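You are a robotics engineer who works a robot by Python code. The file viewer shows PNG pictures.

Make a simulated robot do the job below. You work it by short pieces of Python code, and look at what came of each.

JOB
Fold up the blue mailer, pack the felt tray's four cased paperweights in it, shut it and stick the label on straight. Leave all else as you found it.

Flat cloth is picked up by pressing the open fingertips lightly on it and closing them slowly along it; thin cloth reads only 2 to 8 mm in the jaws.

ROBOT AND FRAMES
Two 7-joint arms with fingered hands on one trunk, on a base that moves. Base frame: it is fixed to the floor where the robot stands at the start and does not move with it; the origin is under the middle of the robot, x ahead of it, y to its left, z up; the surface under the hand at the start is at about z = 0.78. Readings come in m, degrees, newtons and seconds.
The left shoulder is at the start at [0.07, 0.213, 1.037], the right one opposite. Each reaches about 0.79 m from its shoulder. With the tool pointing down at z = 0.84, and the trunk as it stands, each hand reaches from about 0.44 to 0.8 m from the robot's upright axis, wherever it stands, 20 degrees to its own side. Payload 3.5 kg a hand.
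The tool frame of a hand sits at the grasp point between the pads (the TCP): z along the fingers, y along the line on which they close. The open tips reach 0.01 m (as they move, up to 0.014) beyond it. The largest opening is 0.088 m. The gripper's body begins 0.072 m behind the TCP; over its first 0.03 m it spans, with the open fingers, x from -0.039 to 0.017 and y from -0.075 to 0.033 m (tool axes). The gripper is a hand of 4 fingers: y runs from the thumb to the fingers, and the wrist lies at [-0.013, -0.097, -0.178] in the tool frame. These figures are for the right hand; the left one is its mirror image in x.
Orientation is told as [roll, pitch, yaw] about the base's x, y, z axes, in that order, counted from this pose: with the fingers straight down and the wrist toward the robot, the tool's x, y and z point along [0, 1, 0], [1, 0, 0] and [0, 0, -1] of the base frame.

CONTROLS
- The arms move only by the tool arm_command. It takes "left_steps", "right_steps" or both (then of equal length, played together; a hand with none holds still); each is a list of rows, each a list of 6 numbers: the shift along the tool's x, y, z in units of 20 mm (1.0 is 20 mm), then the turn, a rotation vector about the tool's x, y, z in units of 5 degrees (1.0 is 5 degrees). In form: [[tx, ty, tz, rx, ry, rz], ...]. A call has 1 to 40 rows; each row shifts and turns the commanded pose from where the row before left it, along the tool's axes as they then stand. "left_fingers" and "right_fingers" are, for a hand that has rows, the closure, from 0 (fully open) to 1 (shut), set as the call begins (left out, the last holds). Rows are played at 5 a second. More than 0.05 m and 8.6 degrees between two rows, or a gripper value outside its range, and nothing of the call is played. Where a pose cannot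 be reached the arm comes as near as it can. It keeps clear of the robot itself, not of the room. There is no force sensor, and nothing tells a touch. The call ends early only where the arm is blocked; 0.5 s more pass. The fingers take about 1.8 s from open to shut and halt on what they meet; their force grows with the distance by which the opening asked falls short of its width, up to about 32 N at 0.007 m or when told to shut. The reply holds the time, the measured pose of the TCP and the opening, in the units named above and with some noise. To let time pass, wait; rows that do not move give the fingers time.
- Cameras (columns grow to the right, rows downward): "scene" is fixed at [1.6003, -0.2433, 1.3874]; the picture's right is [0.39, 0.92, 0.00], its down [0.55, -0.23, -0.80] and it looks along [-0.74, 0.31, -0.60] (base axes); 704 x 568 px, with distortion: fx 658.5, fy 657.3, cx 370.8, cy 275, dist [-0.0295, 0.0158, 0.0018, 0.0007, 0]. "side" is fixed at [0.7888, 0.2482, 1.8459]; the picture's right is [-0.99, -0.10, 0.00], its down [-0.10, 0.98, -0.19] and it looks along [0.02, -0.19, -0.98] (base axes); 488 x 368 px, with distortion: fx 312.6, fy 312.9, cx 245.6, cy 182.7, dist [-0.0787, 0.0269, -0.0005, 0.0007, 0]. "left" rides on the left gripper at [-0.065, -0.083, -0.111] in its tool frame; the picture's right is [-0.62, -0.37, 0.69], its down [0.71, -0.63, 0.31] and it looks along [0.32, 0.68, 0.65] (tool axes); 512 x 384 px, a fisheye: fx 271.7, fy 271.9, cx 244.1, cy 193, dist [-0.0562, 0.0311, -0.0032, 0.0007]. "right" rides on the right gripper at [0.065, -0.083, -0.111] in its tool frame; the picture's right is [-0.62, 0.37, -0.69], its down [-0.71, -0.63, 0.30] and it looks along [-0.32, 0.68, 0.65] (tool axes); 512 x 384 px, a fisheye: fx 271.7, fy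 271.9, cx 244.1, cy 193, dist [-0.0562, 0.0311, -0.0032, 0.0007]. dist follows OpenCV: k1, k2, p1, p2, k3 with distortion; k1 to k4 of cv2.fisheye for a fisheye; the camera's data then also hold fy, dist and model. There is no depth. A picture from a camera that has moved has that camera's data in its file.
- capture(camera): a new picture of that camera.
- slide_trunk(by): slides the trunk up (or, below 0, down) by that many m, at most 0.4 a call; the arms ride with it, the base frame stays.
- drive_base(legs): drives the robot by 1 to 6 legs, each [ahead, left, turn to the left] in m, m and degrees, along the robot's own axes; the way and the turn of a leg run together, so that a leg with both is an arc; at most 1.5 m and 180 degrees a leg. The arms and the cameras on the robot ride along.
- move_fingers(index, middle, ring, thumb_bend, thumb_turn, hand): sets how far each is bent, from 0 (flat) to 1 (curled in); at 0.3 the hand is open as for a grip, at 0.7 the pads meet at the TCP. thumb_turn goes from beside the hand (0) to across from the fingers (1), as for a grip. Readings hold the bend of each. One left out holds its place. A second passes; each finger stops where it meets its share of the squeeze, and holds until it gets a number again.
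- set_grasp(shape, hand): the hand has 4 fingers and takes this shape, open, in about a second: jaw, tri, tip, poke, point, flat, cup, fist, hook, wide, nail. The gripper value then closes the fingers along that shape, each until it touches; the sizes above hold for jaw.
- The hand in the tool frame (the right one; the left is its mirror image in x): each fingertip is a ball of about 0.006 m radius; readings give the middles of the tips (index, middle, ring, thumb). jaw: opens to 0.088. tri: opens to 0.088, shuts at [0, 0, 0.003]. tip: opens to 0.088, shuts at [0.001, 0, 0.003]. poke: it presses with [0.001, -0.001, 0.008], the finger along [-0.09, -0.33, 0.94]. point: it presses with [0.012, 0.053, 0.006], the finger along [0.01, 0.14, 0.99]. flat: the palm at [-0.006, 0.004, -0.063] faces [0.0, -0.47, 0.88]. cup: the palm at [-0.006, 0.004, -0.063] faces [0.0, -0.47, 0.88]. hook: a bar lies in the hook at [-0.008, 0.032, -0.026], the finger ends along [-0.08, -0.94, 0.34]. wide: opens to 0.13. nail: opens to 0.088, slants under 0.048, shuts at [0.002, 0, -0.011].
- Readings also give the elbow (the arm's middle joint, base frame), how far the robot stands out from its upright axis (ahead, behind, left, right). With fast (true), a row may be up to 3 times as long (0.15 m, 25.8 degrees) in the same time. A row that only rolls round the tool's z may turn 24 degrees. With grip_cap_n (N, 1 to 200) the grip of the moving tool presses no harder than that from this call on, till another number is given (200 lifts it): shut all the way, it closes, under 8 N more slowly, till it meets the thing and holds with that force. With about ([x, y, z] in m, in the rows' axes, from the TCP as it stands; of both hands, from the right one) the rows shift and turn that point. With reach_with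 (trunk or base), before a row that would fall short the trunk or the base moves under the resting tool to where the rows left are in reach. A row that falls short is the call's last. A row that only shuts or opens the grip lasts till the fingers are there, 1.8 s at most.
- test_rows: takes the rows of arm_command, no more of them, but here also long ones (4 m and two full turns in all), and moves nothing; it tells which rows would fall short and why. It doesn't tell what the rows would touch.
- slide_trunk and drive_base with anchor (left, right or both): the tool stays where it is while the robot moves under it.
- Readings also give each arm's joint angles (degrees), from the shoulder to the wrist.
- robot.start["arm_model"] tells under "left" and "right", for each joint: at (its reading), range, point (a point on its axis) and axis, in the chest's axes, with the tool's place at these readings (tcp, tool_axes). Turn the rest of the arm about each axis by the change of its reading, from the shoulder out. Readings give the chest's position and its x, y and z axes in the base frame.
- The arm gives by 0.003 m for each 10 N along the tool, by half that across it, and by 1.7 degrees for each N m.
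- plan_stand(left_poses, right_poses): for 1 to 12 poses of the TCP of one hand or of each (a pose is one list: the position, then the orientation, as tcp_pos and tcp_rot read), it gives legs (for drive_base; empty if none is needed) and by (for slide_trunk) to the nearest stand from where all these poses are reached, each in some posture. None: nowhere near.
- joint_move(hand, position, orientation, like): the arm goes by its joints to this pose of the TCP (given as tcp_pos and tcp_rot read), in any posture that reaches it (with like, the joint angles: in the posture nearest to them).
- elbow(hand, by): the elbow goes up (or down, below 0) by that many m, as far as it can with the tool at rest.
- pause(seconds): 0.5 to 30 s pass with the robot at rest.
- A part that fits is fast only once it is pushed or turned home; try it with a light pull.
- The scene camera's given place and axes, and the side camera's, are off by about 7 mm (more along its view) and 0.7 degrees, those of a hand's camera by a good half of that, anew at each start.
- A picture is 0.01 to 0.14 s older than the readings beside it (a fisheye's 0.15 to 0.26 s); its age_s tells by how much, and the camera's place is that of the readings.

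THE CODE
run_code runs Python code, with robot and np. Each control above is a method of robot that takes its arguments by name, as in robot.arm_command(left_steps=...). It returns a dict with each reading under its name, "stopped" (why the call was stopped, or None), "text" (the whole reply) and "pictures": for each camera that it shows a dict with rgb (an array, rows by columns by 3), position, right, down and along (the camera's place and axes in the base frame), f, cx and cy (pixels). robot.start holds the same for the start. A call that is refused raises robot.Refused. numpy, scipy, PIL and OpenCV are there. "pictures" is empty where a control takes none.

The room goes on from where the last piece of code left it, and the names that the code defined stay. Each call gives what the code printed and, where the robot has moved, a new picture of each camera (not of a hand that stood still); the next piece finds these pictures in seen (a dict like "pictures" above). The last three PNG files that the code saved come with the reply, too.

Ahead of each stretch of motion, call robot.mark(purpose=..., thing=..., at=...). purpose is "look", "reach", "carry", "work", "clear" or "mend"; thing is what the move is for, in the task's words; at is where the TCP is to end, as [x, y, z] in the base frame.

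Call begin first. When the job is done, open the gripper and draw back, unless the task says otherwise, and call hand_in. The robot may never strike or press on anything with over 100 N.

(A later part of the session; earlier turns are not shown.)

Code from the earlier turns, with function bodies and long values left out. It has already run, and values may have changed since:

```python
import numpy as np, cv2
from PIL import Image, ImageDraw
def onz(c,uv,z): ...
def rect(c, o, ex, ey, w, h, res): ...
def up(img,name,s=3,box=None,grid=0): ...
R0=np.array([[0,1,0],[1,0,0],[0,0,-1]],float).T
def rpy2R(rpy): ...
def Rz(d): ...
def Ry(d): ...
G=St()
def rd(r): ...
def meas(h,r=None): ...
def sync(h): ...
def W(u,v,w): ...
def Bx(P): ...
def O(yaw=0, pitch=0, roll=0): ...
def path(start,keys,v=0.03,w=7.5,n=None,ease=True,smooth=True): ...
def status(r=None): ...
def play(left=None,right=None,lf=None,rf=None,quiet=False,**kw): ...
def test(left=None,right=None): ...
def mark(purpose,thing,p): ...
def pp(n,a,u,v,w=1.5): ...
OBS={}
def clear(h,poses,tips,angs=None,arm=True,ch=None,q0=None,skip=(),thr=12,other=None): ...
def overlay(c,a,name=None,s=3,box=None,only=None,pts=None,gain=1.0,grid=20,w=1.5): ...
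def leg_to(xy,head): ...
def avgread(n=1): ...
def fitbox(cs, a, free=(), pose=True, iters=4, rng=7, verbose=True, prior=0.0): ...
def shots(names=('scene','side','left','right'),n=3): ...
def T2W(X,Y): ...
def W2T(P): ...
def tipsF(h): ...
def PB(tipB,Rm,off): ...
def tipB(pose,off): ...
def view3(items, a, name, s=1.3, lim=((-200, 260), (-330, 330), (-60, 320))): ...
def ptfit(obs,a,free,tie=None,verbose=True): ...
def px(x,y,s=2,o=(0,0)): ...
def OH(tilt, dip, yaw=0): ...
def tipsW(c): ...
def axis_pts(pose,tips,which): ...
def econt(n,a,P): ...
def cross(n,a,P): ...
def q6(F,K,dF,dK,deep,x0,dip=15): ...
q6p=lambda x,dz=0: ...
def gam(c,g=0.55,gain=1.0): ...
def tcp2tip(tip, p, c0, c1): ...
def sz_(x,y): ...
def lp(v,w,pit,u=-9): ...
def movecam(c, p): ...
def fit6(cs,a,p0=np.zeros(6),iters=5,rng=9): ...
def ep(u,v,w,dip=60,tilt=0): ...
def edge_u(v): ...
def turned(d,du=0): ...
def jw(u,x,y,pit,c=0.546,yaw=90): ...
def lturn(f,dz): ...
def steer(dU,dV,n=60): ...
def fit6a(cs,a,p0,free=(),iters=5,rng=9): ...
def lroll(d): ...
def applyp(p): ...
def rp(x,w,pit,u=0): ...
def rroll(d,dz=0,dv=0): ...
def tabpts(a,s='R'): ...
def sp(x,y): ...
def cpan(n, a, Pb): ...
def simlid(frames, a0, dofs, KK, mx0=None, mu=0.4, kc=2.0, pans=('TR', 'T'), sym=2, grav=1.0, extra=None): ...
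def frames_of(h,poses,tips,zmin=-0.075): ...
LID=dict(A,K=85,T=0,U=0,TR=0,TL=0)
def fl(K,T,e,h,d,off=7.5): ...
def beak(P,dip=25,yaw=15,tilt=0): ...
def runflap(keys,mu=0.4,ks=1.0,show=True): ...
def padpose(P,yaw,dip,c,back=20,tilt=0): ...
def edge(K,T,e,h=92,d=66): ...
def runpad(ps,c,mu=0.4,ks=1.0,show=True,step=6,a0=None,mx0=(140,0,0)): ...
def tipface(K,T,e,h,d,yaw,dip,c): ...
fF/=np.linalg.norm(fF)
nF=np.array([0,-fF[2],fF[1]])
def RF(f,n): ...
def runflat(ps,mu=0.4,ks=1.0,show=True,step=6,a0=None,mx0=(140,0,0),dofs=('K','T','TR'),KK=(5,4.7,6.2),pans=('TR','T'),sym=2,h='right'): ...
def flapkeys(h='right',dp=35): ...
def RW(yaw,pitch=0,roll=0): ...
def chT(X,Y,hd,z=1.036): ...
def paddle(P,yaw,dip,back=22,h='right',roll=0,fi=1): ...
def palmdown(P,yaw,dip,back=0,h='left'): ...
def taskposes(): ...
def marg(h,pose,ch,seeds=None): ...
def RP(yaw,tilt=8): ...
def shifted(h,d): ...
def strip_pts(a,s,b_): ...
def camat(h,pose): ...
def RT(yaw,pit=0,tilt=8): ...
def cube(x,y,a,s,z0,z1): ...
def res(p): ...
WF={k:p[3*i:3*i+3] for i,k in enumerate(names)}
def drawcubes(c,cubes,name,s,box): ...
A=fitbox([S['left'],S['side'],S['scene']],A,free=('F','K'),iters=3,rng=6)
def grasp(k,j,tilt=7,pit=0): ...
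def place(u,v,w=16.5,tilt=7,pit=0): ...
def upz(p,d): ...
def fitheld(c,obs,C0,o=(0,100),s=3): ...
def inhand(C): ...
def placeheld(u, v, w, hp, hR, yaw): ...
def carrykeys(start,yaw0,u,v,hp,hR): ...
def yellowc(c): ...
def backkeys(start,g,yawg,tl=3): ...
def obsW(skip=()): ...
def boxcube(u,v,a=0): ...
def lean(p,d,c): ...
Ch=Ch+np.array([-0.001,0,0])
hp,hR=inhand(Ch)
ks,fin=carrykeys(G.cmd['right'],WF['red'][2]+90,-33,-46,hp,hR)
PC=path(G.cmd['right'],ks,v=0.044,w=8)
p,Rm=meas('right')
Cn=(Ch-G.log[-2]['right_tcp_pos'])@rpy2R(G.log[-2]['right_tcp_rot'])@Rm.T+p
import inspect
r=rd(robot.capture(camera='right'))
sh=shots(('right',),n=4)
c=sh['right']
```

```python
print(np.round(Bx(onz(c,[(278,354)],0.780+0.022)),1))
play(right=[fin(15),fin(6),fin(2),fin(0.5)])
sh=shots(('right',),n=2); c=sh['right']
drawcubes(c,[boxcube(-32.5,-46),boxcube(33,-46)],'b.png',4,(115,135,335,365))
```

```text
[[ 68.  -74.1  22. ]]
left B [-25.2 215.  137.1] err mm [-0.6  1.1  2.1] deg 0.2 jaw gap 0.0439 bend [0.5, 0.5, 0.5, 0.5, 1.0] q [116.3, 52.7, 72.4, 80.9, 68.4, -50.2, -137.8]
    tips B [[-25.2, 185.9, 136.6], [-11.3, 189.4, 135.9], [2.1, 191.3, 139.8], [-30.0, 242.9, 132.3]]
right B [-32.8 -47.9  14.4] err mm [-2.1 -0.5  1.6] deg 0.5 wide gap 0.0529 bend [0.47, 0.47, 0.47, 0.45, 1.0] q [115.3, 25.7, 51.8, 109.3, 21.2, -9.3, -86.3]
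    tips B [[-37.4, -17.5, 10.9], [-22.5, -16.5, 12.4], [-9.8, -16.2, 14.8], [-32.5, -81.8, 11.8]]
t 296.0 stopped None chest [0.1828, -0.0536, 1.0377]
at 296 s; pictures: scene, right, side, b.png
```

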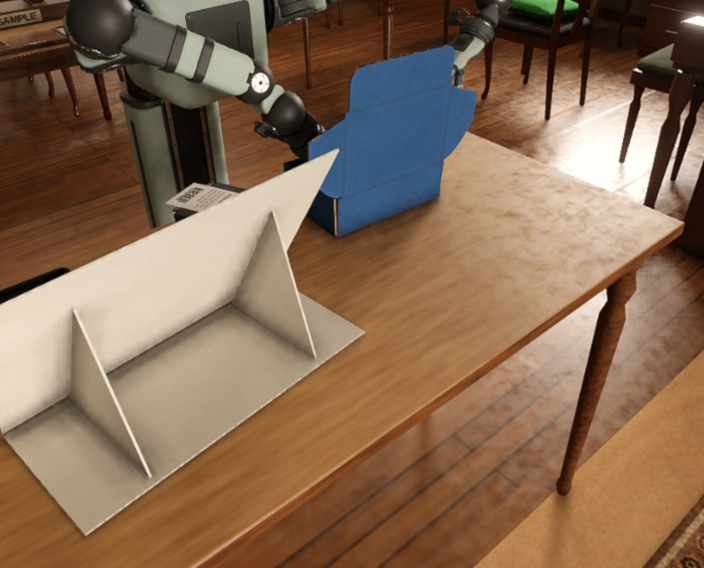

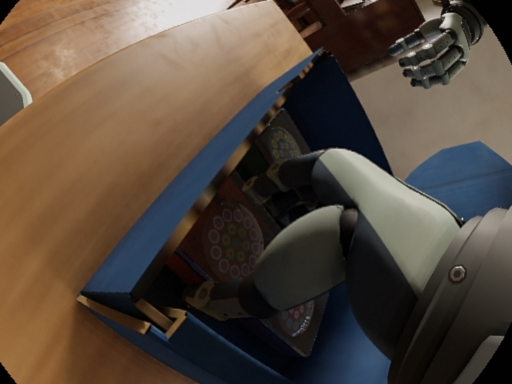

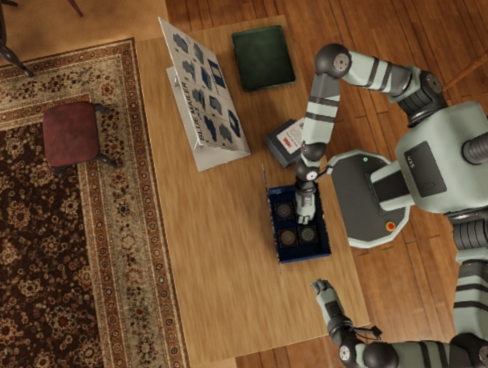

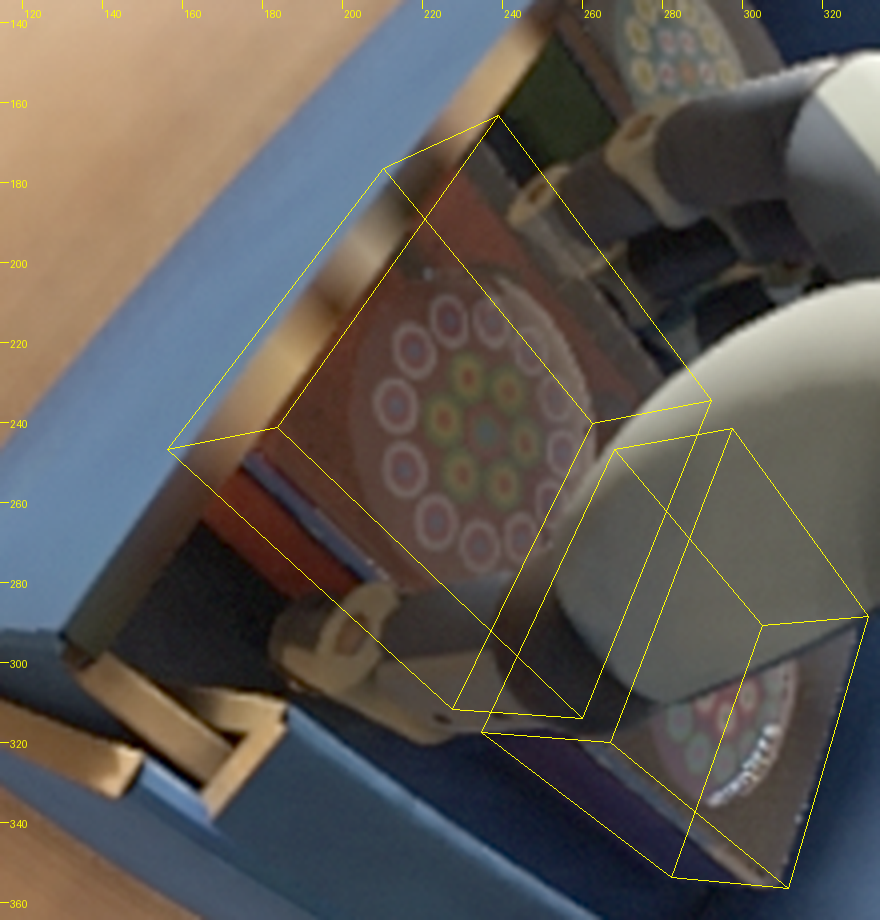

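```python
LA,LB,LC=np.array([0.6624,-0.0547]),np.array([0.7151,-0.1127]),np.array([0.5761,-0.1315])
ld=(LA-LC)/np.linalg.norm(LA-LC); LEND=LC+(LB-LA)/2; lyaw=np.degrees(np.arctan2(ld[1],ld[0]))
print(LEND,W2T(np.r_[LEND,0.855]),lyaw)
TP={k:v for k,v in taskposes().items() if k[0]!='p'}
TP['lab0']=('right',(np.r_[LEND+ld*0.012,0.855],Rz(lyaw)@Ry(-88)@R0))
TP['lab0h']=('right',(np.r_[LEND-ld*0.03,0.855],Rz(lyaw)@Ry(-88)@R0))
TP['lab1']=('right',(W(-42,-20,113),O(0,70)))
TP['labp']=('left',palmdown((40,-20,79),-50,35))
for k in list(TP): print('%7s'%k,end='')
print()
for X,Y,hd,z in [(-0.324,0.44,4.2,1.037),(-0.40,0.42,0,1.037),(-0.45,0.42,0,1.037),(-0.50,0.42,0,1.037),(-0.50,0.46,4,1.037),(-0.45,0.42,0,1.10)]:
    ch=chT(X,Y,hd,z)
    print(''.join('%7.0f'%marg(h,p,ch)[0] for h,p in TP.values()),(X,Y,hd,z))
```

```text
[ 0.60245 -0.1605 ] [0.046 0.675] 41.666489245676225
 flap0l flap1l flap2l flap0r flap1r flap2r  tuck0  tuck1   lidp  tuckp   lab0  lab0h   lab1   labp
     46     23      6     29     19      5     35     10      3    -34      3     19    -72     30 (-0.324, 0.44, 4.2, 1.037)
     51     38     21     46     33     23     45     24     16      9     11      6    -15     46 (-0.4, 0.42, 0, 1.037)
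     53     43     33     49     36     34     47     36     28     19     13     10      7     50 (-0.45, 0.42, 0, 1.037)
     29     46     46     42     39     39     42     49     41     30     16     13     16     42 (-0.5, 0.42, 0, 1.037)
     -6     48     50     45     37     36     39     54     45     31     14     12     14     39 (-0.5, 0.46, 4, 1.037)
     58     49     33     53     40     34     52     37     30     22     13     10      6     49 (-0.45, 0.42, 0, 1.1)
at 296 s; pictures: none, as the robot has not moved
```

```python
print(fF,nF)
def utip(K,T,U,w=1.5): return pp('U',dict(LID,K=K,T=T,U=U),370,0,w)
for T_,U_ in [(0,-3),(3,5),(4,15),(4,30),(3,50),(2,70),(2,90),(2,100)]: print(T_,U_,np.round(utip(86,T_,U_),1))
def tuckkeys(h='left',v0=10,yaw=-25,dips=(14,14,12,8,2,-6,-14,-16),back=22):
    s=1 if h=='left' else -1
    ps=[]
    for (T_,U_),dp in zip([(0,-3),(3,3),(4,15),(4,30),(3,50),(2,70),(2,90),(2,100)],dips):
        P=utip(86,T_,U_)+[0,v0*s,0]; ps.append(palmdown(P,yaw*s,dp,back,h))
    return [upz(ps[0],0.008)]+ps
import time
for mu in (0.25,0.5,1.0):
    t=time.time(); print('mu',mu)
    out,D=runflat(tuckkeys(),mu=mu,a0=dict(LID,K=86,U=-3),mx0=(140,0,0),dofs=('K','T','U'),KK=(5,4.7,4.5),pans=('U','T'),sym=1,h='left',step=6); print(time.time()-t)
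```

```text
[0.         0.78935222 0.61394061] [ 0.         -0.61394061  0.78935222]
0 -3 [100.9   0.  293.5]
3 5 [ 80.2   0.  294.1]
4 15 [ 64.9   0.  292. ]
4 30 [ 48.7   0.  285.3]
3 50 [ 34.3   0.  271.3]
2 70 [ 25.4   0.  252.3]
2 90 [ 20.5   0.  229.6]
2 100 [ 21.2   0.  217.9]
mu 0.25
0 [122.   0. 302.] K 85 phi -6 U -0 []
6 [114.   0. 294.] K 85 phi -6 U 3 [('U', 'mid', 218, -103, 7.6)]
12 [ 93.   0. 295.] K 85 phi -2 U 10 [('U', 'mid', 218, -103, 8.9)]
18 [ 75.   0. 291.] K 85 phi -2 U 25 [('U', 'mid', 218, -102, 9.0)]
24 [ 60.   1. 282.] K 84 phi -3 U 43 [('U', 'idxT', 218, -95, 6.7)]
30 [ 51.   1. 271.] K 84 phi -4 U 59 [('U', 'ring', 218, -79, 5.3)]
36 [ 44.   1. 259.] K 84 phi -4 U 72 [('U', 'ring', 218, -79, 4.1)]
42 [ 40.   1. 247.] K 84 phi -4 U 86 [('U', 'ring', 218, -79, 3.8)]
48 [ 39.   2. 232.] K 84 phi -4 U 99 [('U', 'ring', 218, -78, 3.9)]
49 [ 39.   2. 230.] K 84 phi -4 U 101 [('U', 'ring', 214, -82, 3.9)]
5.218073129653931
mu 0.5
0 [122.   0. 302.] K 85 phi -6 U -0 []
6 [114.   0. 294.] K 85 phi -6 U 5 [('U', 'mid', 218, -103, 6.9)]
12 [ 93.   0. 295.] K 85 phi -2 U 10 [('U', 'mid', 218, -103, 8.3)]
18 [ 75.   0. 291.] K 85 phi -2 U 25 [('U', 'mid', 218, -102, 10.0)]
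24 [ 60.   1. 282.] K 84 phi -2 U 42 [('U', 'idxT', 218, -95, 8.4)]
30 [ 51.   1. 271.] K 84 phi -4 U 58 [('U', 'ring', 218, -79, 6.3)]
36 [ 44.   1. 259.] K 84 phi -4 U 72 [('U', 'ring', 218, -79, 4.4)]
42 [ 40.   1. 247.] K 84 phi -4 U 86 [('U', 'ring', 218, -79, 3.8)]
48 [ 39.   2. 232.] K 84 phi -4 U 99 [('U', 'ring', 218, -78, 3.9)]
49 [ 39.   2. 230.] K 84 phi -4 U 102 [('U', 'ring', 218, -78, 3.9)]
6.180469036102295
mu 1.0
0 [122.   0. 302.] K 85 phi -6 U -0 []
6 [114.   0. 294.] K 85 phi -2 U -9 [('U', 'mid', 218, -103, 5.5)]
12 [ 93.   0. 295.] K 85 phi 4 U -12 [('U', 'mid', 218, -103, 6.6)]
18 [ 75.   0. 291.] K 85 phi 13 U -25 [('U', 'mid', 218, -102, 9.7)]
24 [ 60.   1. 282.] K 85 phi 22 U -41 [('U', 'idxT', 216, -95, 12.6)]
30 [ 51.   1. 271.] K 85 phi 30 U -57 [('U', 'ring', 218, -79, 13.1)]
36 [ 44.   1. 259.] K 85 phi 36 U -71 [('U', 'ring', 218, -79, 10.2)]
42 [ 40.   1. 247.] K 85 phi 42 U -85 [('U', 'ring', 217, -79, 9.0)]
48 [ 39.   2. 232.] K 84 phi 46 U -98 [('U', 'ring', 216, -78, 9.5)]
49 [ 39.   2. 230.] K 84 phi 47 U -100 [('U', 'ring', 216, -78, 9.7)]
7.59342885017395
at 296 s; pictures: none, as the robot has not moved
```

```python
def runflat2(ps,mu=0.4,ks=1.0,e0=0,kf=6.2,kc=4,step=6,show=True,h='right',a0=None,mx0=(140,0,0),v=0.003):
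    D=[ps[0]]+path(ps[0],ps[1:],v=v,w=2,ease=False)
    ex=lambda b,ap:-2*kf*ks*e0*b['TR']*np.pi/180/2
    out,mx=simlid(frames_of(h,D,tipsF(h),-0.09),a0 or dict(LID,K=86,TR=e0),['K','T','TR'],np.array([5,4.7,2*kf])*ks,mx0=list(mx0),mu=mu,kc=kc,pans=('TR','T'),sym=2,extra=lambda b,ap:-2*kf*ks*e0*b['TR']*np.pi/180)
    if show:
        for i in list(range(0,len(D),step))+[len(D)-1]: a,inf=out[i]; print(i,np.round(tipB(D[i],tipsF(h)[2])),'K %.0f phi %.0f e %.0f'%(a['K'],a['K']+a['T']-90,a['TR']),inf)
    return out,D
def fkeys(h='right',dp=35,hh=85,roll=8):
    E_=[(edge(86,0,0,hh)+[10,-3,0],45,24),(edge(87,2,0,hh),45,24),(edge(89,12,2,hh),45,24),(edge(90,30,6,hh),43,24),(edge(90,29,15,hh),32,26),(edge(90,24,30,hh),20,28),(edge(90,17,50,hh),12,32),(edge(90,10,70,hh),8,36),(edge(90,6,85,hh)+[0,-1,0],7,38)]
    return [paddle(P,y,dp,b_,h,roll,2) for P,y,b_ in E_]
for mu,e0 in [(1.2,-3),(1.2,0),(0.6,-3),(0.3,0)]:
    print('mu',mu,'e0',e0); t=time.time(); out,D=runflat2(fkeys(),mu,e0=e0,kf=3.1,step=5); print(time.time()-t)
```

```text
mu 1.2 e0 -3
0 [ 116. -167.  147.] K 85 phi -6 e -3 []
5 [ 101. -164.  147.] K 85 phi 0 e 1 [('TR', 'ring', 85, 66, 1.8)]
10 [  87. -163.  146.] K 87 phi 6 e 5 [('TR', 'ring', 84, 66, 1.1)]
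15 [  72. -164.  144.] K 91 phi 14 e 4 [('TR', 'ring', 83, 66, 0.3)]
20 [  54. -164.  138.] K 91 phi 23 e 8 [('TR', 'ring', 83, 66, 0.5)]
25 [  46. -165.  131.] K 91 phi 31 e 7 [('TR', 'ring', 76, 66, 0.3)]
30 [  41. -165.  127.] K 90 phi 29 e 17 [('TR', 'ring', 82, 66, 1.5)]
35 [  36. -163.  124.] K 89 phi 27 e 28 [('TR', 'ring', 82, 66, 1.5)]
40 [  32. -154.  124.] K 87 phi 22 e 45 [('TR', 'ring', 89, 66, 1.8)]
45 [  30. -142.  125.] K 84 phi 18 e 60 [('TR', 'ring', 89, 66, 2.1)]
50 [  31. -129.  129.] K 84 phi 14 e 73 [('TR', 'ring', 89, 65, 2.1)]
55 [  34. -116.  132.] K 84 phi 11 e 86 [('TR', 'ringT', 64, 40, 3.1)]
55 [  34. -116.  132.] K 84 phi 11 e 86 [('TR', 'ringT', 64, 40, 3.1)]
4.829664945602417
mu 1.2 e0 0
0 [ 116. -167.  147.] K 85 phi -6 e -0 []
5 [ 101. -164.  147.] K 85 phi -1 e 3 [('TR', 'ring', 85, 66, 0.7)]
10 [  87. -163.  146.] K 87 phi 6 e 5 [('TR', 'ring', 84, 66, 0.3)]
15 [  72. -164.  144.] K 90 phi 12 e 6 [('TR', 'ring', 84, 66, 0.2)]
20 [  54. -164.  138.] K 91 phi 21 e 10 [('TR', 'ring', 83, 66, 0.4)]
25 [  46. -165.  131.] K 91 phi 29 e 10 [('TR', 'ring', 75, 66, 0.3)]
30 [  41. -165.  127.] K 89 phi 28 e 19 [('TR', 'ring', 82, 66, 1.2)]
35 [  36. -163.  124.] K 89 phi 26 e 29 [('TR', 'ring', 82, 66, 1.3)]
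40 [  32. -154.  124.] K 87 phi 21 e 46 [('TR', 'ring', 89, 66, 1.6)]
45 [  30. -142.  125.] K 84 phi 17 e 61 [('TR', 'ring', 89, 66, 2.1)]
50 [  31. -129.  129.] K 84 phi 13 e 73 [('TR', 'ring', 88, 66, 2.0)]
55 [  34. -116.  132.] K 84 phi 10 e 86 [('TR', 'ringT', 63, 41, 2.9)]
55 [  34. -116.  132.] K 84 phi 10 e 86 [('TR', 'ringT', 63, 41, 2.9)]
4.676718473434448
mu 0.6 e0 -3
0 [ 116. -167.  147.] K 85 phi -6 e -3 []
5 [ 101. -164.  147.] K 85 phi 1 e 1 [('TR', 'ring', 85, 66, 0.4)]
10 [  87. -163.  146.] K 88 phi 7 e 2 [('TR', 'ring', 84, 66, 0.2)]
15 [  72. -164.  144.] K 91 phi 14 e 4 [('TR', 'ring', 83, 66, 0.3)]
20 [  54. -164.  138.] K 91 phi 24 e 7 [('TR', 'ring', 83, 66, 0.6)]
25 [  46. -165.  131.] K 91 phi 31 e 8 [('TR', 'ring', 76, 66, 0.4)]
30 [  41. -165.  127.] K 91 phi 31 e 14 [('TR', 'ring', 82, 66, 1.1)]
35 [  36. -163.  124.] K 90 phi 28 e 26 [('TR', 'ring', 89, 66, 1.7)]
40 [  32. -154.  124.] K 89 phi 23 e 44 [('TR', 'ring', 96, 66, 1.8)]
45 [  30. -142.  125.] K 86 phi 19 e 60 [('TR', 'ring', 96, 66, 1.9)]
50 [  31. -129.  129.] K 85 phi 15 e 73 [('TR', 'ring', 96, 66, 2.1)]
55 [  34. -116.  132.] K 84 phi 12 e 86 [('TR', 'ringT', 65, 37, 3.2)]
55 [  34. -116.  132.] K 84 phi 12 e 86 [('TR', 'ringT', 65, 37, 3.2)]
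5.199536085128784
mu 0.3 e0 0
0 [ 116. -167.  147.] K 85 phi -6 e -0 []
5 [ 101. -164.  147.] K 85 phi -1 e 3 [('TR', 'ring', 85, 66, 0.2)]
10 [  87. -163.  146.] K 87 phi 6 e 5 [('TR', 'ring', 84, 66, 0.3)]
15 [  72. -164.  144.] K 90 phi 12 e 7 [('TR', 'ring', 84, 66, 0.3)]
20 [  54. -164.  138.] K 91 phi 21 e 10 [('TR', 'ring', 83, 66, 0.5)]
25 [  46. -165.  131.] K 91 phi 28 e 11 [('TR', 'ring', 75, 66, 0.5)]
30 [  41. -165.  127.] K 91 phi 29 e 17 [('TR', 'ring', 81, 66, 0.9)]
35 [  36. -163.  124.] K 91 phi 31 e 24 [('TR', 'ring', 90, 66, 1.1)]
40 [  32. -154.  124.] K 91 phi 44 e 16 [('TR', 'ring', 121, 58, 0.5)]
45 [  30. -142.  125.] K 91 phi 48 e 13 [('TR', 'ring', 125, 43, 0.5)]
50 [  31. -129.  129.] K 91 phi 48 e 11 [('TR', 'ring', 127, 28, 0.5)]
55 [  34. -116.  132.] K 91 phi 48 e 8 [('TR', 'ring', 137, 14, 0.4)]
55 [  34. -116.  132.] K 91 phi 48 e 8 [('TR', 'ring', 137, 14, 0.4)]
3.5181884765625
at 296 s; pictures: none, as the robot has not moved
```

```python
def fkeys(h='right',dp=38,hh=85,roll=10):
    E_=[(edge(86,0,0,hh)+[10,-3,0],36,24),(edge(87,2,0,hh),36,24),(edge(89,8,2,hh),36,24),(edge(90,17,5,hh),34,24),(edge(90,17,15,hh),24,27),(edge(90,14,30,hh),15,30),(edge(90,9,50,hh),10,34),(edge(90,4,70,hh),7,38),(edge(90,2,85,hh)+[0,-1,0],7,39)]
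    return [paddle(P,y,dp,b_,h,roll,2) for P,y,b_ in E_]
def arck(ps,phis,dps=None,lat=0):
    # rotate the last pose's ring-tip about the lid hinge
    out=[]; p,Rm=ps; off=tipsF('right')[2]
    return out
for mu,e0 in [(1.2,-3),(0.6,-3),(0.3,0)]:
    print('mu',mu,'e0',e0); t=time.time(); out,D=runflat2(fkeys(),mu,e0=e0,kf=3.1,step=5); print(time.time()-t)
```

```text
mu 1.2 e0 -3
0 [ 116. -170.  146.] K 85 phi -6 e -3 []
5 [ 102. -167.  146.] K 85 phi 2 e -2 [('TR', 'ring', 84, 66, 5.6)]
10 [  87. -167.  145.] K 87 phi 11 e -4 [('TR', 'ring', 84, 66, 5.8)]
15 [  69. -167.  142.] K 89 phi 11 e 10 [('TR', 'ring', 84, 66, 1.9)]
20 [  60. -169.  137.] K 88 phi 18 e 13 [('TR', 'ring', 83, 66, 1.9)]
25 [  51. -166.  133.] K 85 phi 18 e 28 [('TR', 'ring', 83, 66, 2.1)]
30 [  43. -156.  131.] K 84 phi 14 e 45 [('TR', 'ring', 89, 66, 3.2)]
35 [  40. -142.  131.] K 83 phi 10 e 61 [('TR', 'ring', 87, 66, 2.7)]
40 [  39. -128.  133.] K 84 phi 7 e 75 [('TR', 'ring', 85, 65, 2.0)]
44 [  39. -116.  134.] K 84 phi 6 e 86 [('TR', 'ringT', 62, 40, 2.9)]
3.6014654636383057
mu 0.6 e0 -3
0 [ 116. -170.  146.] K 85 phi -6 e -3 []
5 [ 102. -167.  146.] K 85 phi 1 e 1 [('TR', 'ring', 85, 66, 0.7)]
10 [  87. -167.  145.] K 88 phi 8 e 2 [('TR', 'ring', 84, 66, 0.2)]
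15 [  69. -167.  142.] K 91 phi 15 e 5 [('TR', 'ring', 84, 66, 0.5)]
20 [  60. -169.  137.] K 91 phi 21 e 8 [('TR', 'ring', 83, 66, 1.0)]
25 [  51. -166.  133.] K 87 phi 18 e 26 [('TR', 'ring', 89, 66, 1.9)]
30 [  43. -156.  131.] K 85 phi 15 e 45 [('TR', 'ring', 89, 66, 1.8)]
35 [  40. -142.  131.] K 84 phi 11 e 61 [('TR', 'ring', 94, 66, 2.3)]
40 [  39. -128.  133.] K 84 phi 8 e 75 [('TR', 'ring', 92, 66, 2.4)]
44 [  39. -116.  134.] K 85 phi 6 e 86 [('TR', 'ringT', 62, 38, 3.0)]
3.0411572456359863
mu 0.3 e0 0
0 [ 116. -170.  146.] K 85 phi -6 e -0 []
5 [ 102. -167.  146.] K 85 phi -1 e 3 [('TR', 'ring', 85, 66, 0.3)]
10 [  87. -167.  145.] K 87 phi 6 e 5 [('TR', 'ring', 84, 66, 0.3)]
15 [  69. -167.  142.] K 91 phi 13 e 7 [('TR', 'ring', 84, 66, 0.4)]
20 [  60. -169.  137.] K 91 phi 18 e 11 [('TR', 'ring', 82, 66, 0.9)]
25 [  51. -166.  133.] K 89 phi 17 e 26 [('TR', 'ring', 88, 66, 1.5)]
30 [  43. -156.  131.] K 87 phi 14 e 45 [('TR', 'ring', 88, 66, 1.6)]
35 [  40. -142.  131.] K 88 phi 12 e 60 [('TR', 'ring', 101, 66, 1.7)]
40 [  39. -128.  133.] K 90 phi 14 e 73 [('TR', 'ring', 111, 65, 1.9)]
44 [  39. -116.  134.] K 87 phi 13 e 85 [('TR', 'th', 137, 14, 4.7)]
3.701047658920288
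at 296 s; pictures: none, as the robot has not moved
```

```python
CHL=chT(-0.49,0.42,0,1.037)
def backpose(gap=1.5,K=86,v=-18,w=196):
    P=pp('T',dict(LID,K=K,T=0),152+(w-76),v,1.5+7.5+gap)
    Rm=palmdown(P,24,4,0,'right')[1]
    return PB(P,Rm,tipsF('right')[1])
def tuckkeys(v0=30,yaw=-28,K=86,T=1.5):
    ps=[]
    for U_,dp,bk in [(-3,38,26),(10,37,26),(25,35,26),(45,30,24),(62,24,22)]:
        P=utip(K,T,U_,0)+[0,v0,0]; ps.append(palmdown(P,yaw,dp,bk,'left'))
    for U_,dp in [(78,21),(92,19),(102,18)]:
        P=pp('U',dict(LID,K=K,T=T,U=U_),370-17,v0-9,0); ps.append(palmdown(P,yaw,dp,0,'left'))
    return [(ps[0][0]+Rz(G.A)@np.array([0.012,0,0.002]),ps[0][1])]+ps
def simtuck(ps,bk,mu,step=5):
    D=[ps[0]]+path(ps[0],ps[1:],v=0.003,w=2,ease=False)
    FL=frames_of('left',D,tipsF('left'),-0.09); FR=frames_of('right',[bk],tipsF('right'),-0.09)[0]
    fr=[(np.vstack([a[0],FR[0]]),np.r_[a[1],FR[1]],np.r_[a[2],['R'+x for x in FR[2]]]) for a in FL]
    out,mx=simlid(fr,dict(LID,K=86,U=-3),['K','T','U'],[5,4.7,4.5],mx0=[140,0,0],mu=mu,kc=4,pans=('U','T'),sym=1,extra=lambda b,ap:4.5*3*b['U']*np.pi/180)
    for i in list(range(0,len(D),step))+[len(D)-1]: a,inf=out[i]; print(i,np.round(tipB(D[i],tipsF('left')[1])),'K %.0f phi %.0f U %.0f'%(a['K'],a['K']+a['T']-90,a['U']),inf)
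    return out,D
for mu in (1.2,0.3): print(mu); out,D=simtuck(tuckkeys(),backpose(),mu)
print([round(marg('left',p,CHL)[0]) for p in tuckkeys()], marg('right',backpose(),CHL))
view3([('left',tuckkeys()[1],tipsF('left')),('left',tuckkeys()[-1],tipsF('left')),('right',backpose(),tipsF('right'))],out[-1][0],'a.png',s=1.2,lim=((-200,200),(-260,260),(-20,520)));
```

```text
1.2
0 [130.  19. 284.] K 85 phi -3 U -2 [('U', 'idx', 218, -94, 0.2)]
5 [115.  19. 282.] K 85 phi -2 U 9 [('U', 'idx', 218, -94, 0.6), ('T', 'RmidT', 120, -89, 1.4)]
10 [101.  19. 283.] K 84 phi -2 U 20 [('U', 'idx', 218, -94, 1.0), ('T', 'RmidT', 120, -89, 2.3)]
15 [ 86.  18. 280.] K 84 phi -2 U 31 [('U', 'idx', 218, -94, 1.1), ('T', 'RmidT', 120, -89, 2.7)]
20 [ 73.  19. 275.] K 84 phi -1 U 42 [('U', 'idx', 217, -96, 2.0), ('T', 'RmidT', 120, -89, 4.6)]
25 [ 63.  19. 269.] K 84 phi -1 U 53 [('U', 'idx', 218, -96, 2.1), ('T', 'RmidT', 120, -89, 5.0)]
30 [ 54.  19. 261.] K 84 phi -1 U 63 [('U', 'idxT', 212, -99, 2.7), ('T', 'RmidT', 120, -89, 6.0)]
35 [ 46.  20. 252.] K 84 phi -1 U 74 [('U', 'idxT', 215, -98, 3.1), ('T', 'RmidT', 120, -89, 6.8)]
40 [ 41.  20. 241.] K 84 phi -1 U 84 [('U', 'idxT', 216, -98, 3.4), ('T', 'RmidT', 120, -89, 6.4)]
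45 [ 41.  20. 229.] K 84 phi -1 U 96 [('U', 'midT', 197, -86, 4.8), ('T', 'RmidT', 120, -89, 5.8)]
46 [ 41.  20. 226.] K 84 phi -1 U 98 [('U', 'midT', 197, -86, 5.3), ('T', 'RmidT', 120, -89, 5.6)]
0.3
0 [130.  19. 284.] K 85 phi -3 U -2 [('U', 'idx', 218, -94, 0.1)]
5 [115.  19. 282.] K 85 phi -2 U 9 [('U', 'idx', 218, -94, 0.7), ('T', 'RmidT', 120, -89, 1.3)]
10 [101.  19. 283.] K 84 phi -2 U 20 [('U', 'idx', 218, -94, 1.3), ('T', 'RmidT', 120, -89, 1.9)]
15 [ 86.  18. 280.] K 84 phi -2 U 31 [('U', 'idx', 218, -94, 1.7), ('T', 'RmidT', 120, -89, 2.0)]
20 [ 73.  19. 275.] K 84 phi -1 U 42 [('U', 'idx', 217, -96, 2.0), ('T', 'RmidT', 120, -89, 3.2)]
25 [ 63.  19. 269.] K 84 phi -1 U 53 [('U', 'idx', 218, -96, 2.2), ('T', 'RmidT', 120, -89, 3.0)]
30 [ 54.  19. 261.] K 84 phi -1 U 63 [('U', 'idxT', 213, -99, 2.7), ('T', 'RmidT', 120, -89, 3.6)]
35 [ 46.  20. 252.] K 84 phi -1 U 74 [('U', 'idxT', 216, -98, 3.0), ('T', 'RmidT', 120, -89, 3.5)]
40 [ 41.  20. 241.] K 84 phi -1 U 85 [('U', 'idxT', 217, -98, 3.2), ('T', 'RmidT', 120, -89, 3.1)]
45 [ 41.  20. 229.] K 84 phi -1 U 96 [('U', 'midT', 198, -86, 4.6), ('T', 'RmidT', 120, -89, 2.2)]
46 [ 41.  20. 226.] K 84 phi -1 U 99 [('U', 'midT', 198, -86, 5.1), ('T', 'RmidT', 120, -89, 2.0)]
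[9, 23, 27, 34, 41, 44, 46, 47, 49] (np.float64(41.70560930354303), array([108.00540409,  18.7056093 ,  63.23139751,  87.55745997,
        19.66002323,  34.24224184, -50.81377395]))
at 296 s; pictures: a.png
```

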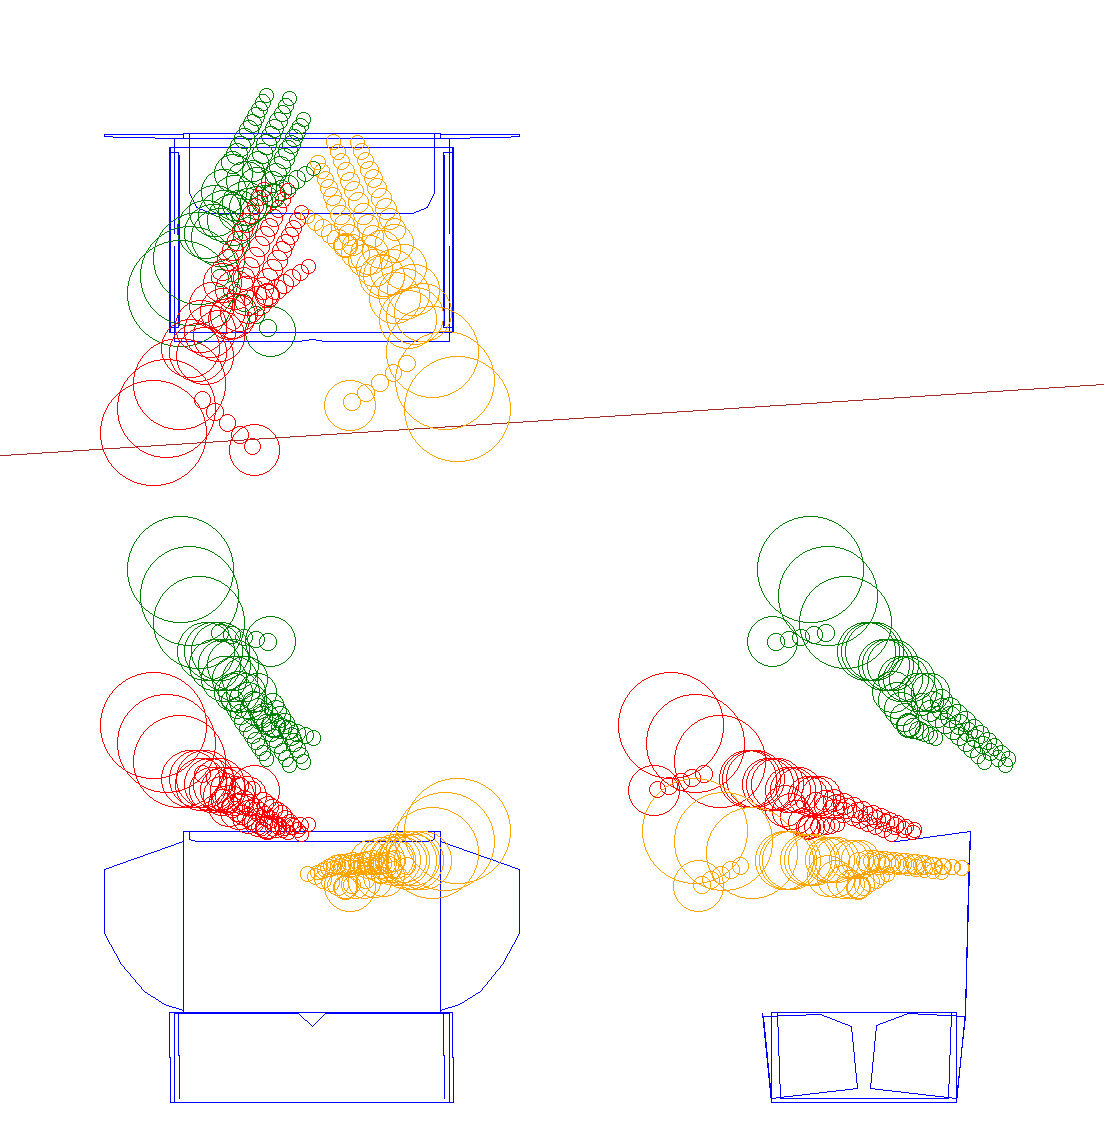

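```python
p0=G.cmd['right']; p1=fin(0.0)
top=(W(-36,-52,140),p0[1])
PUp=[p1,p1]+path(p1,[upz(p1,0.06),top],v=0.04)
Q=clear('right',PUp[2:],tipsW(0.45),A)
mark('clear','red cased paperweight',top)
play(right=PUp,rf=0.45)
sh=shots(('right','side'),n=2)
c=sh['side']
im=rect(c,W(110,150,28),-Rz(G.A)[:,1],-Rz(G.A)[:,0],0.3,0.22,0.0004)
Image.fromarray((255*(im/255.)**0.55).astype(np.uint8)).save('a.png')
up(gam(sh['right'])['rgb'],'b.png',2)
print(leg_to(T2W(-0.475,0.42)[:2],18.3))
```

```text
right clear: free
   q end [129.  29.  61. 109.  31. -24. -79.] min margin [41. 49. 86. 35. 53. 91. 88.]
left B [-24.5 215.  136.7] err mm [0.  1.2 1.7] deg 0.2 jaw gap 0.0439 bend [0.5, 0.5, 0.5, 0.5, 1.0] q [116.3, 52.6, 72.3, 80.7, 68.5, -50.3, -137.9]
    tips B [[-24.6, 185.9, 136.2], [-10.7, 189.4, 135.5], [2.8, 191.4, 139.4], [-29.3, 242.9, 131.9]]
right B [-38.  -51.2 139.2] err mm [-2.   0.8 -0.8] deg 0.3 wide gap 0.0724 bend [0.37, 0.38, 0.37, 0.36, 0.98] q [131.3, 29.1, 58.5, 110.5, 28.7, -24.0, -77.5]
    tips B [[-43.1, -9.6, 134.6], [-29.3, -8.8, 135.8], [-14.5, -9.3, 138.6], [-37.7, -94.4, 136.9]]
t 298.8 stopped None chest [0.1832, -0.0534, 1.0371]
[-0.1555, 0.0278, -4.47]
at 299 s; pictures: scene, right, side, a.png, b.png
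```

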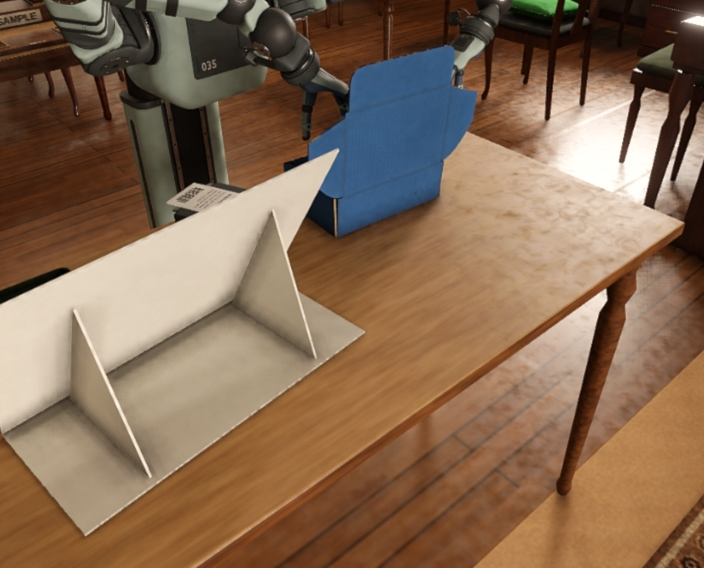

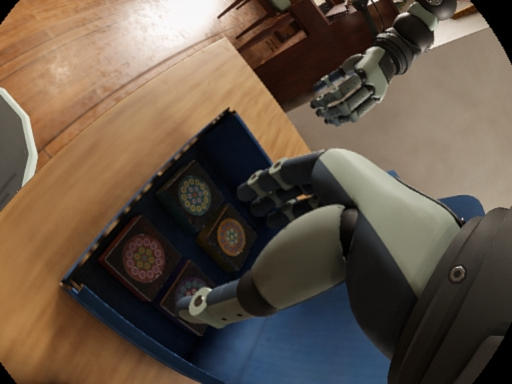

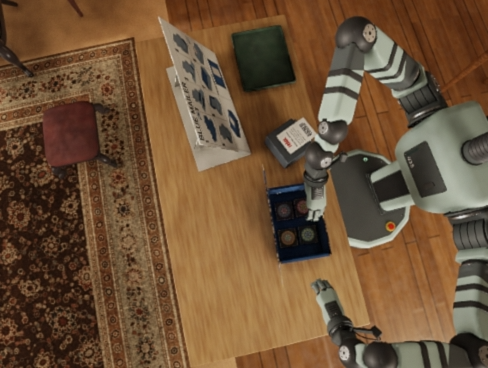

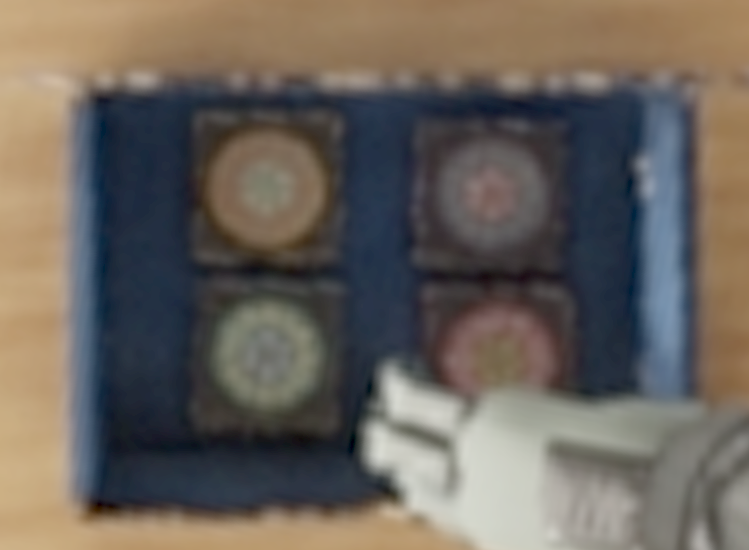

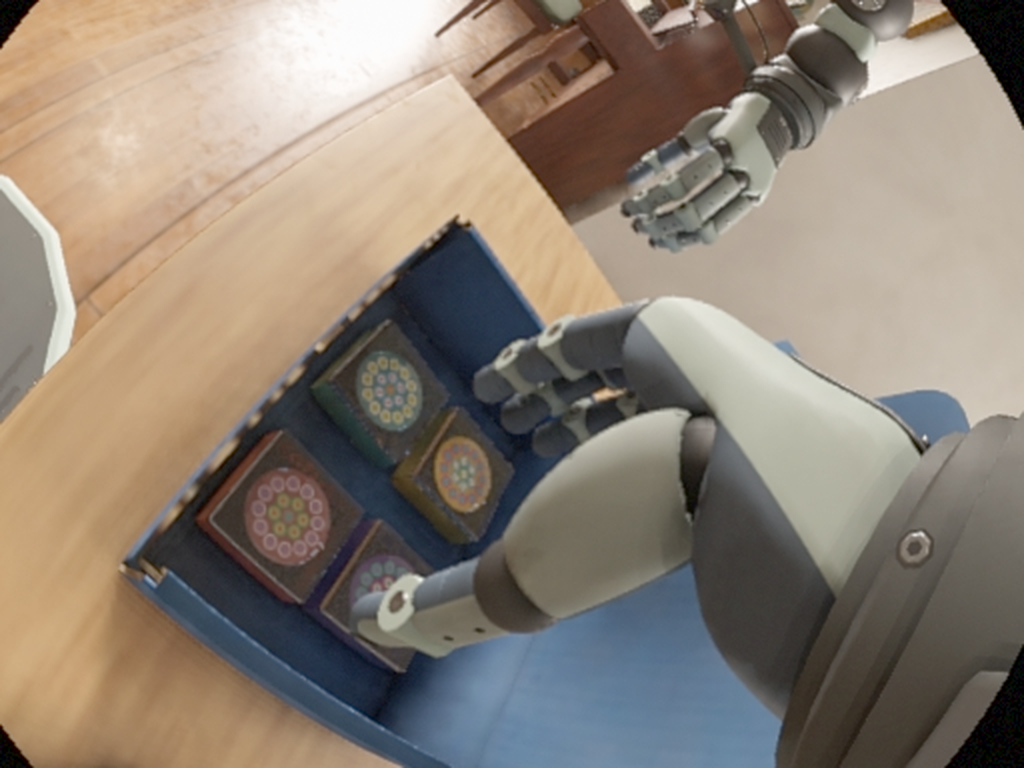

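```python
mark('reach','blue mailer lid',backpose(3,w=182))
r=rd(robot.drive_base(legs=[leg_to(T2W(-0.475,0.42)[:2],18.3)])); print(r['stopped'])
r=rd(robot.set_grasp(shape='flat',hand='left')); r=rd(robot.set_grasp(shape='flat',hand='right'))
sync('left'); sync('right'); status()
print(r['left_fingertips'],r['right_fingertips'])
sh=shots(n=3)
C0,A0=G.C.copy(),G.A
A=dict(A,TL=0,TR=0)
A2=fitbox([sh[k] for k in ('scene','side','left','right')],A,free=('K','T','U','TL','TR','F'))
print((G.C-C0)*1000,G.A-A0)
overlay(sh['scene'],A2,'a.png',3,(270,30,500,250)); overlay(gam(sh['right']),A2,'b.png',2); overlay(gam(sh['left']),A2,'c.png',2);
```

```text
None
left B [-159.2  190.7  136.8] err mm [0. 0. 0.] deg 0.0 flat gap 0.0805 bend [0.0, 0.0, 0.0, 0.7, 0.0] q [116.5, 52.6, 72.2, 80.9, 68.6, -50.0, -137.9]
    tips B [[-162.2, 111.2, 164.0], [-142.4, 104.0, 160.8], [-123.9, 113.7, 163.4], [-188.7, 144.1, 180.2]]
right B [-193.8  -75.8  139.1] err mm [0. 0. 0.] deg 0.0 flat gap 0.0805 bend [0.04, 0.03, 0.06, 0.33, 0.09] q [131.2, 29.1, 58.5, 110.6, 28.7, -23.9, -77.5]
    tips B [[-198.4, 2.2, 154.4], [-179.6, 9.1, 149.7], [-162.2, -1.0, 154.0], [-232.0, -27.4, 175.3]]
t 302.6 stopped None chest [0.0272, -0.0812, 1.0378]
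[[-0.01, 0.0809, -0.0207], [0.009, 0.0896, -0.0167], [0.0283, 0.0818, -0.0199], [-0.0334, 0.0472, -0.0398]] [[0.0092, 0.0771, -0.0175], [-0.0087, 0.0854, -0.0119], [-0.027, 0.0765, -0.015], [0.0394, 0.0447, -0.0395]]
fit: shift from start [-122.2  -14.5] ang 14.48 {'K': 87.6, 'T': -2.8, 'U': -0.6, 'TL': -1.5, 'TR': -0.4, 'F': 87.4} n 628 med 0.53 {'K': 87, 'T': 23, 'U': 31, 'TL': 39, 'TR': 14, 'F': 87}
[ 0.7242757  -0.35292834] -0.15023647066468016
at 303 s; pictures: scene, right, left, side, a.png, b.png, c.png
```

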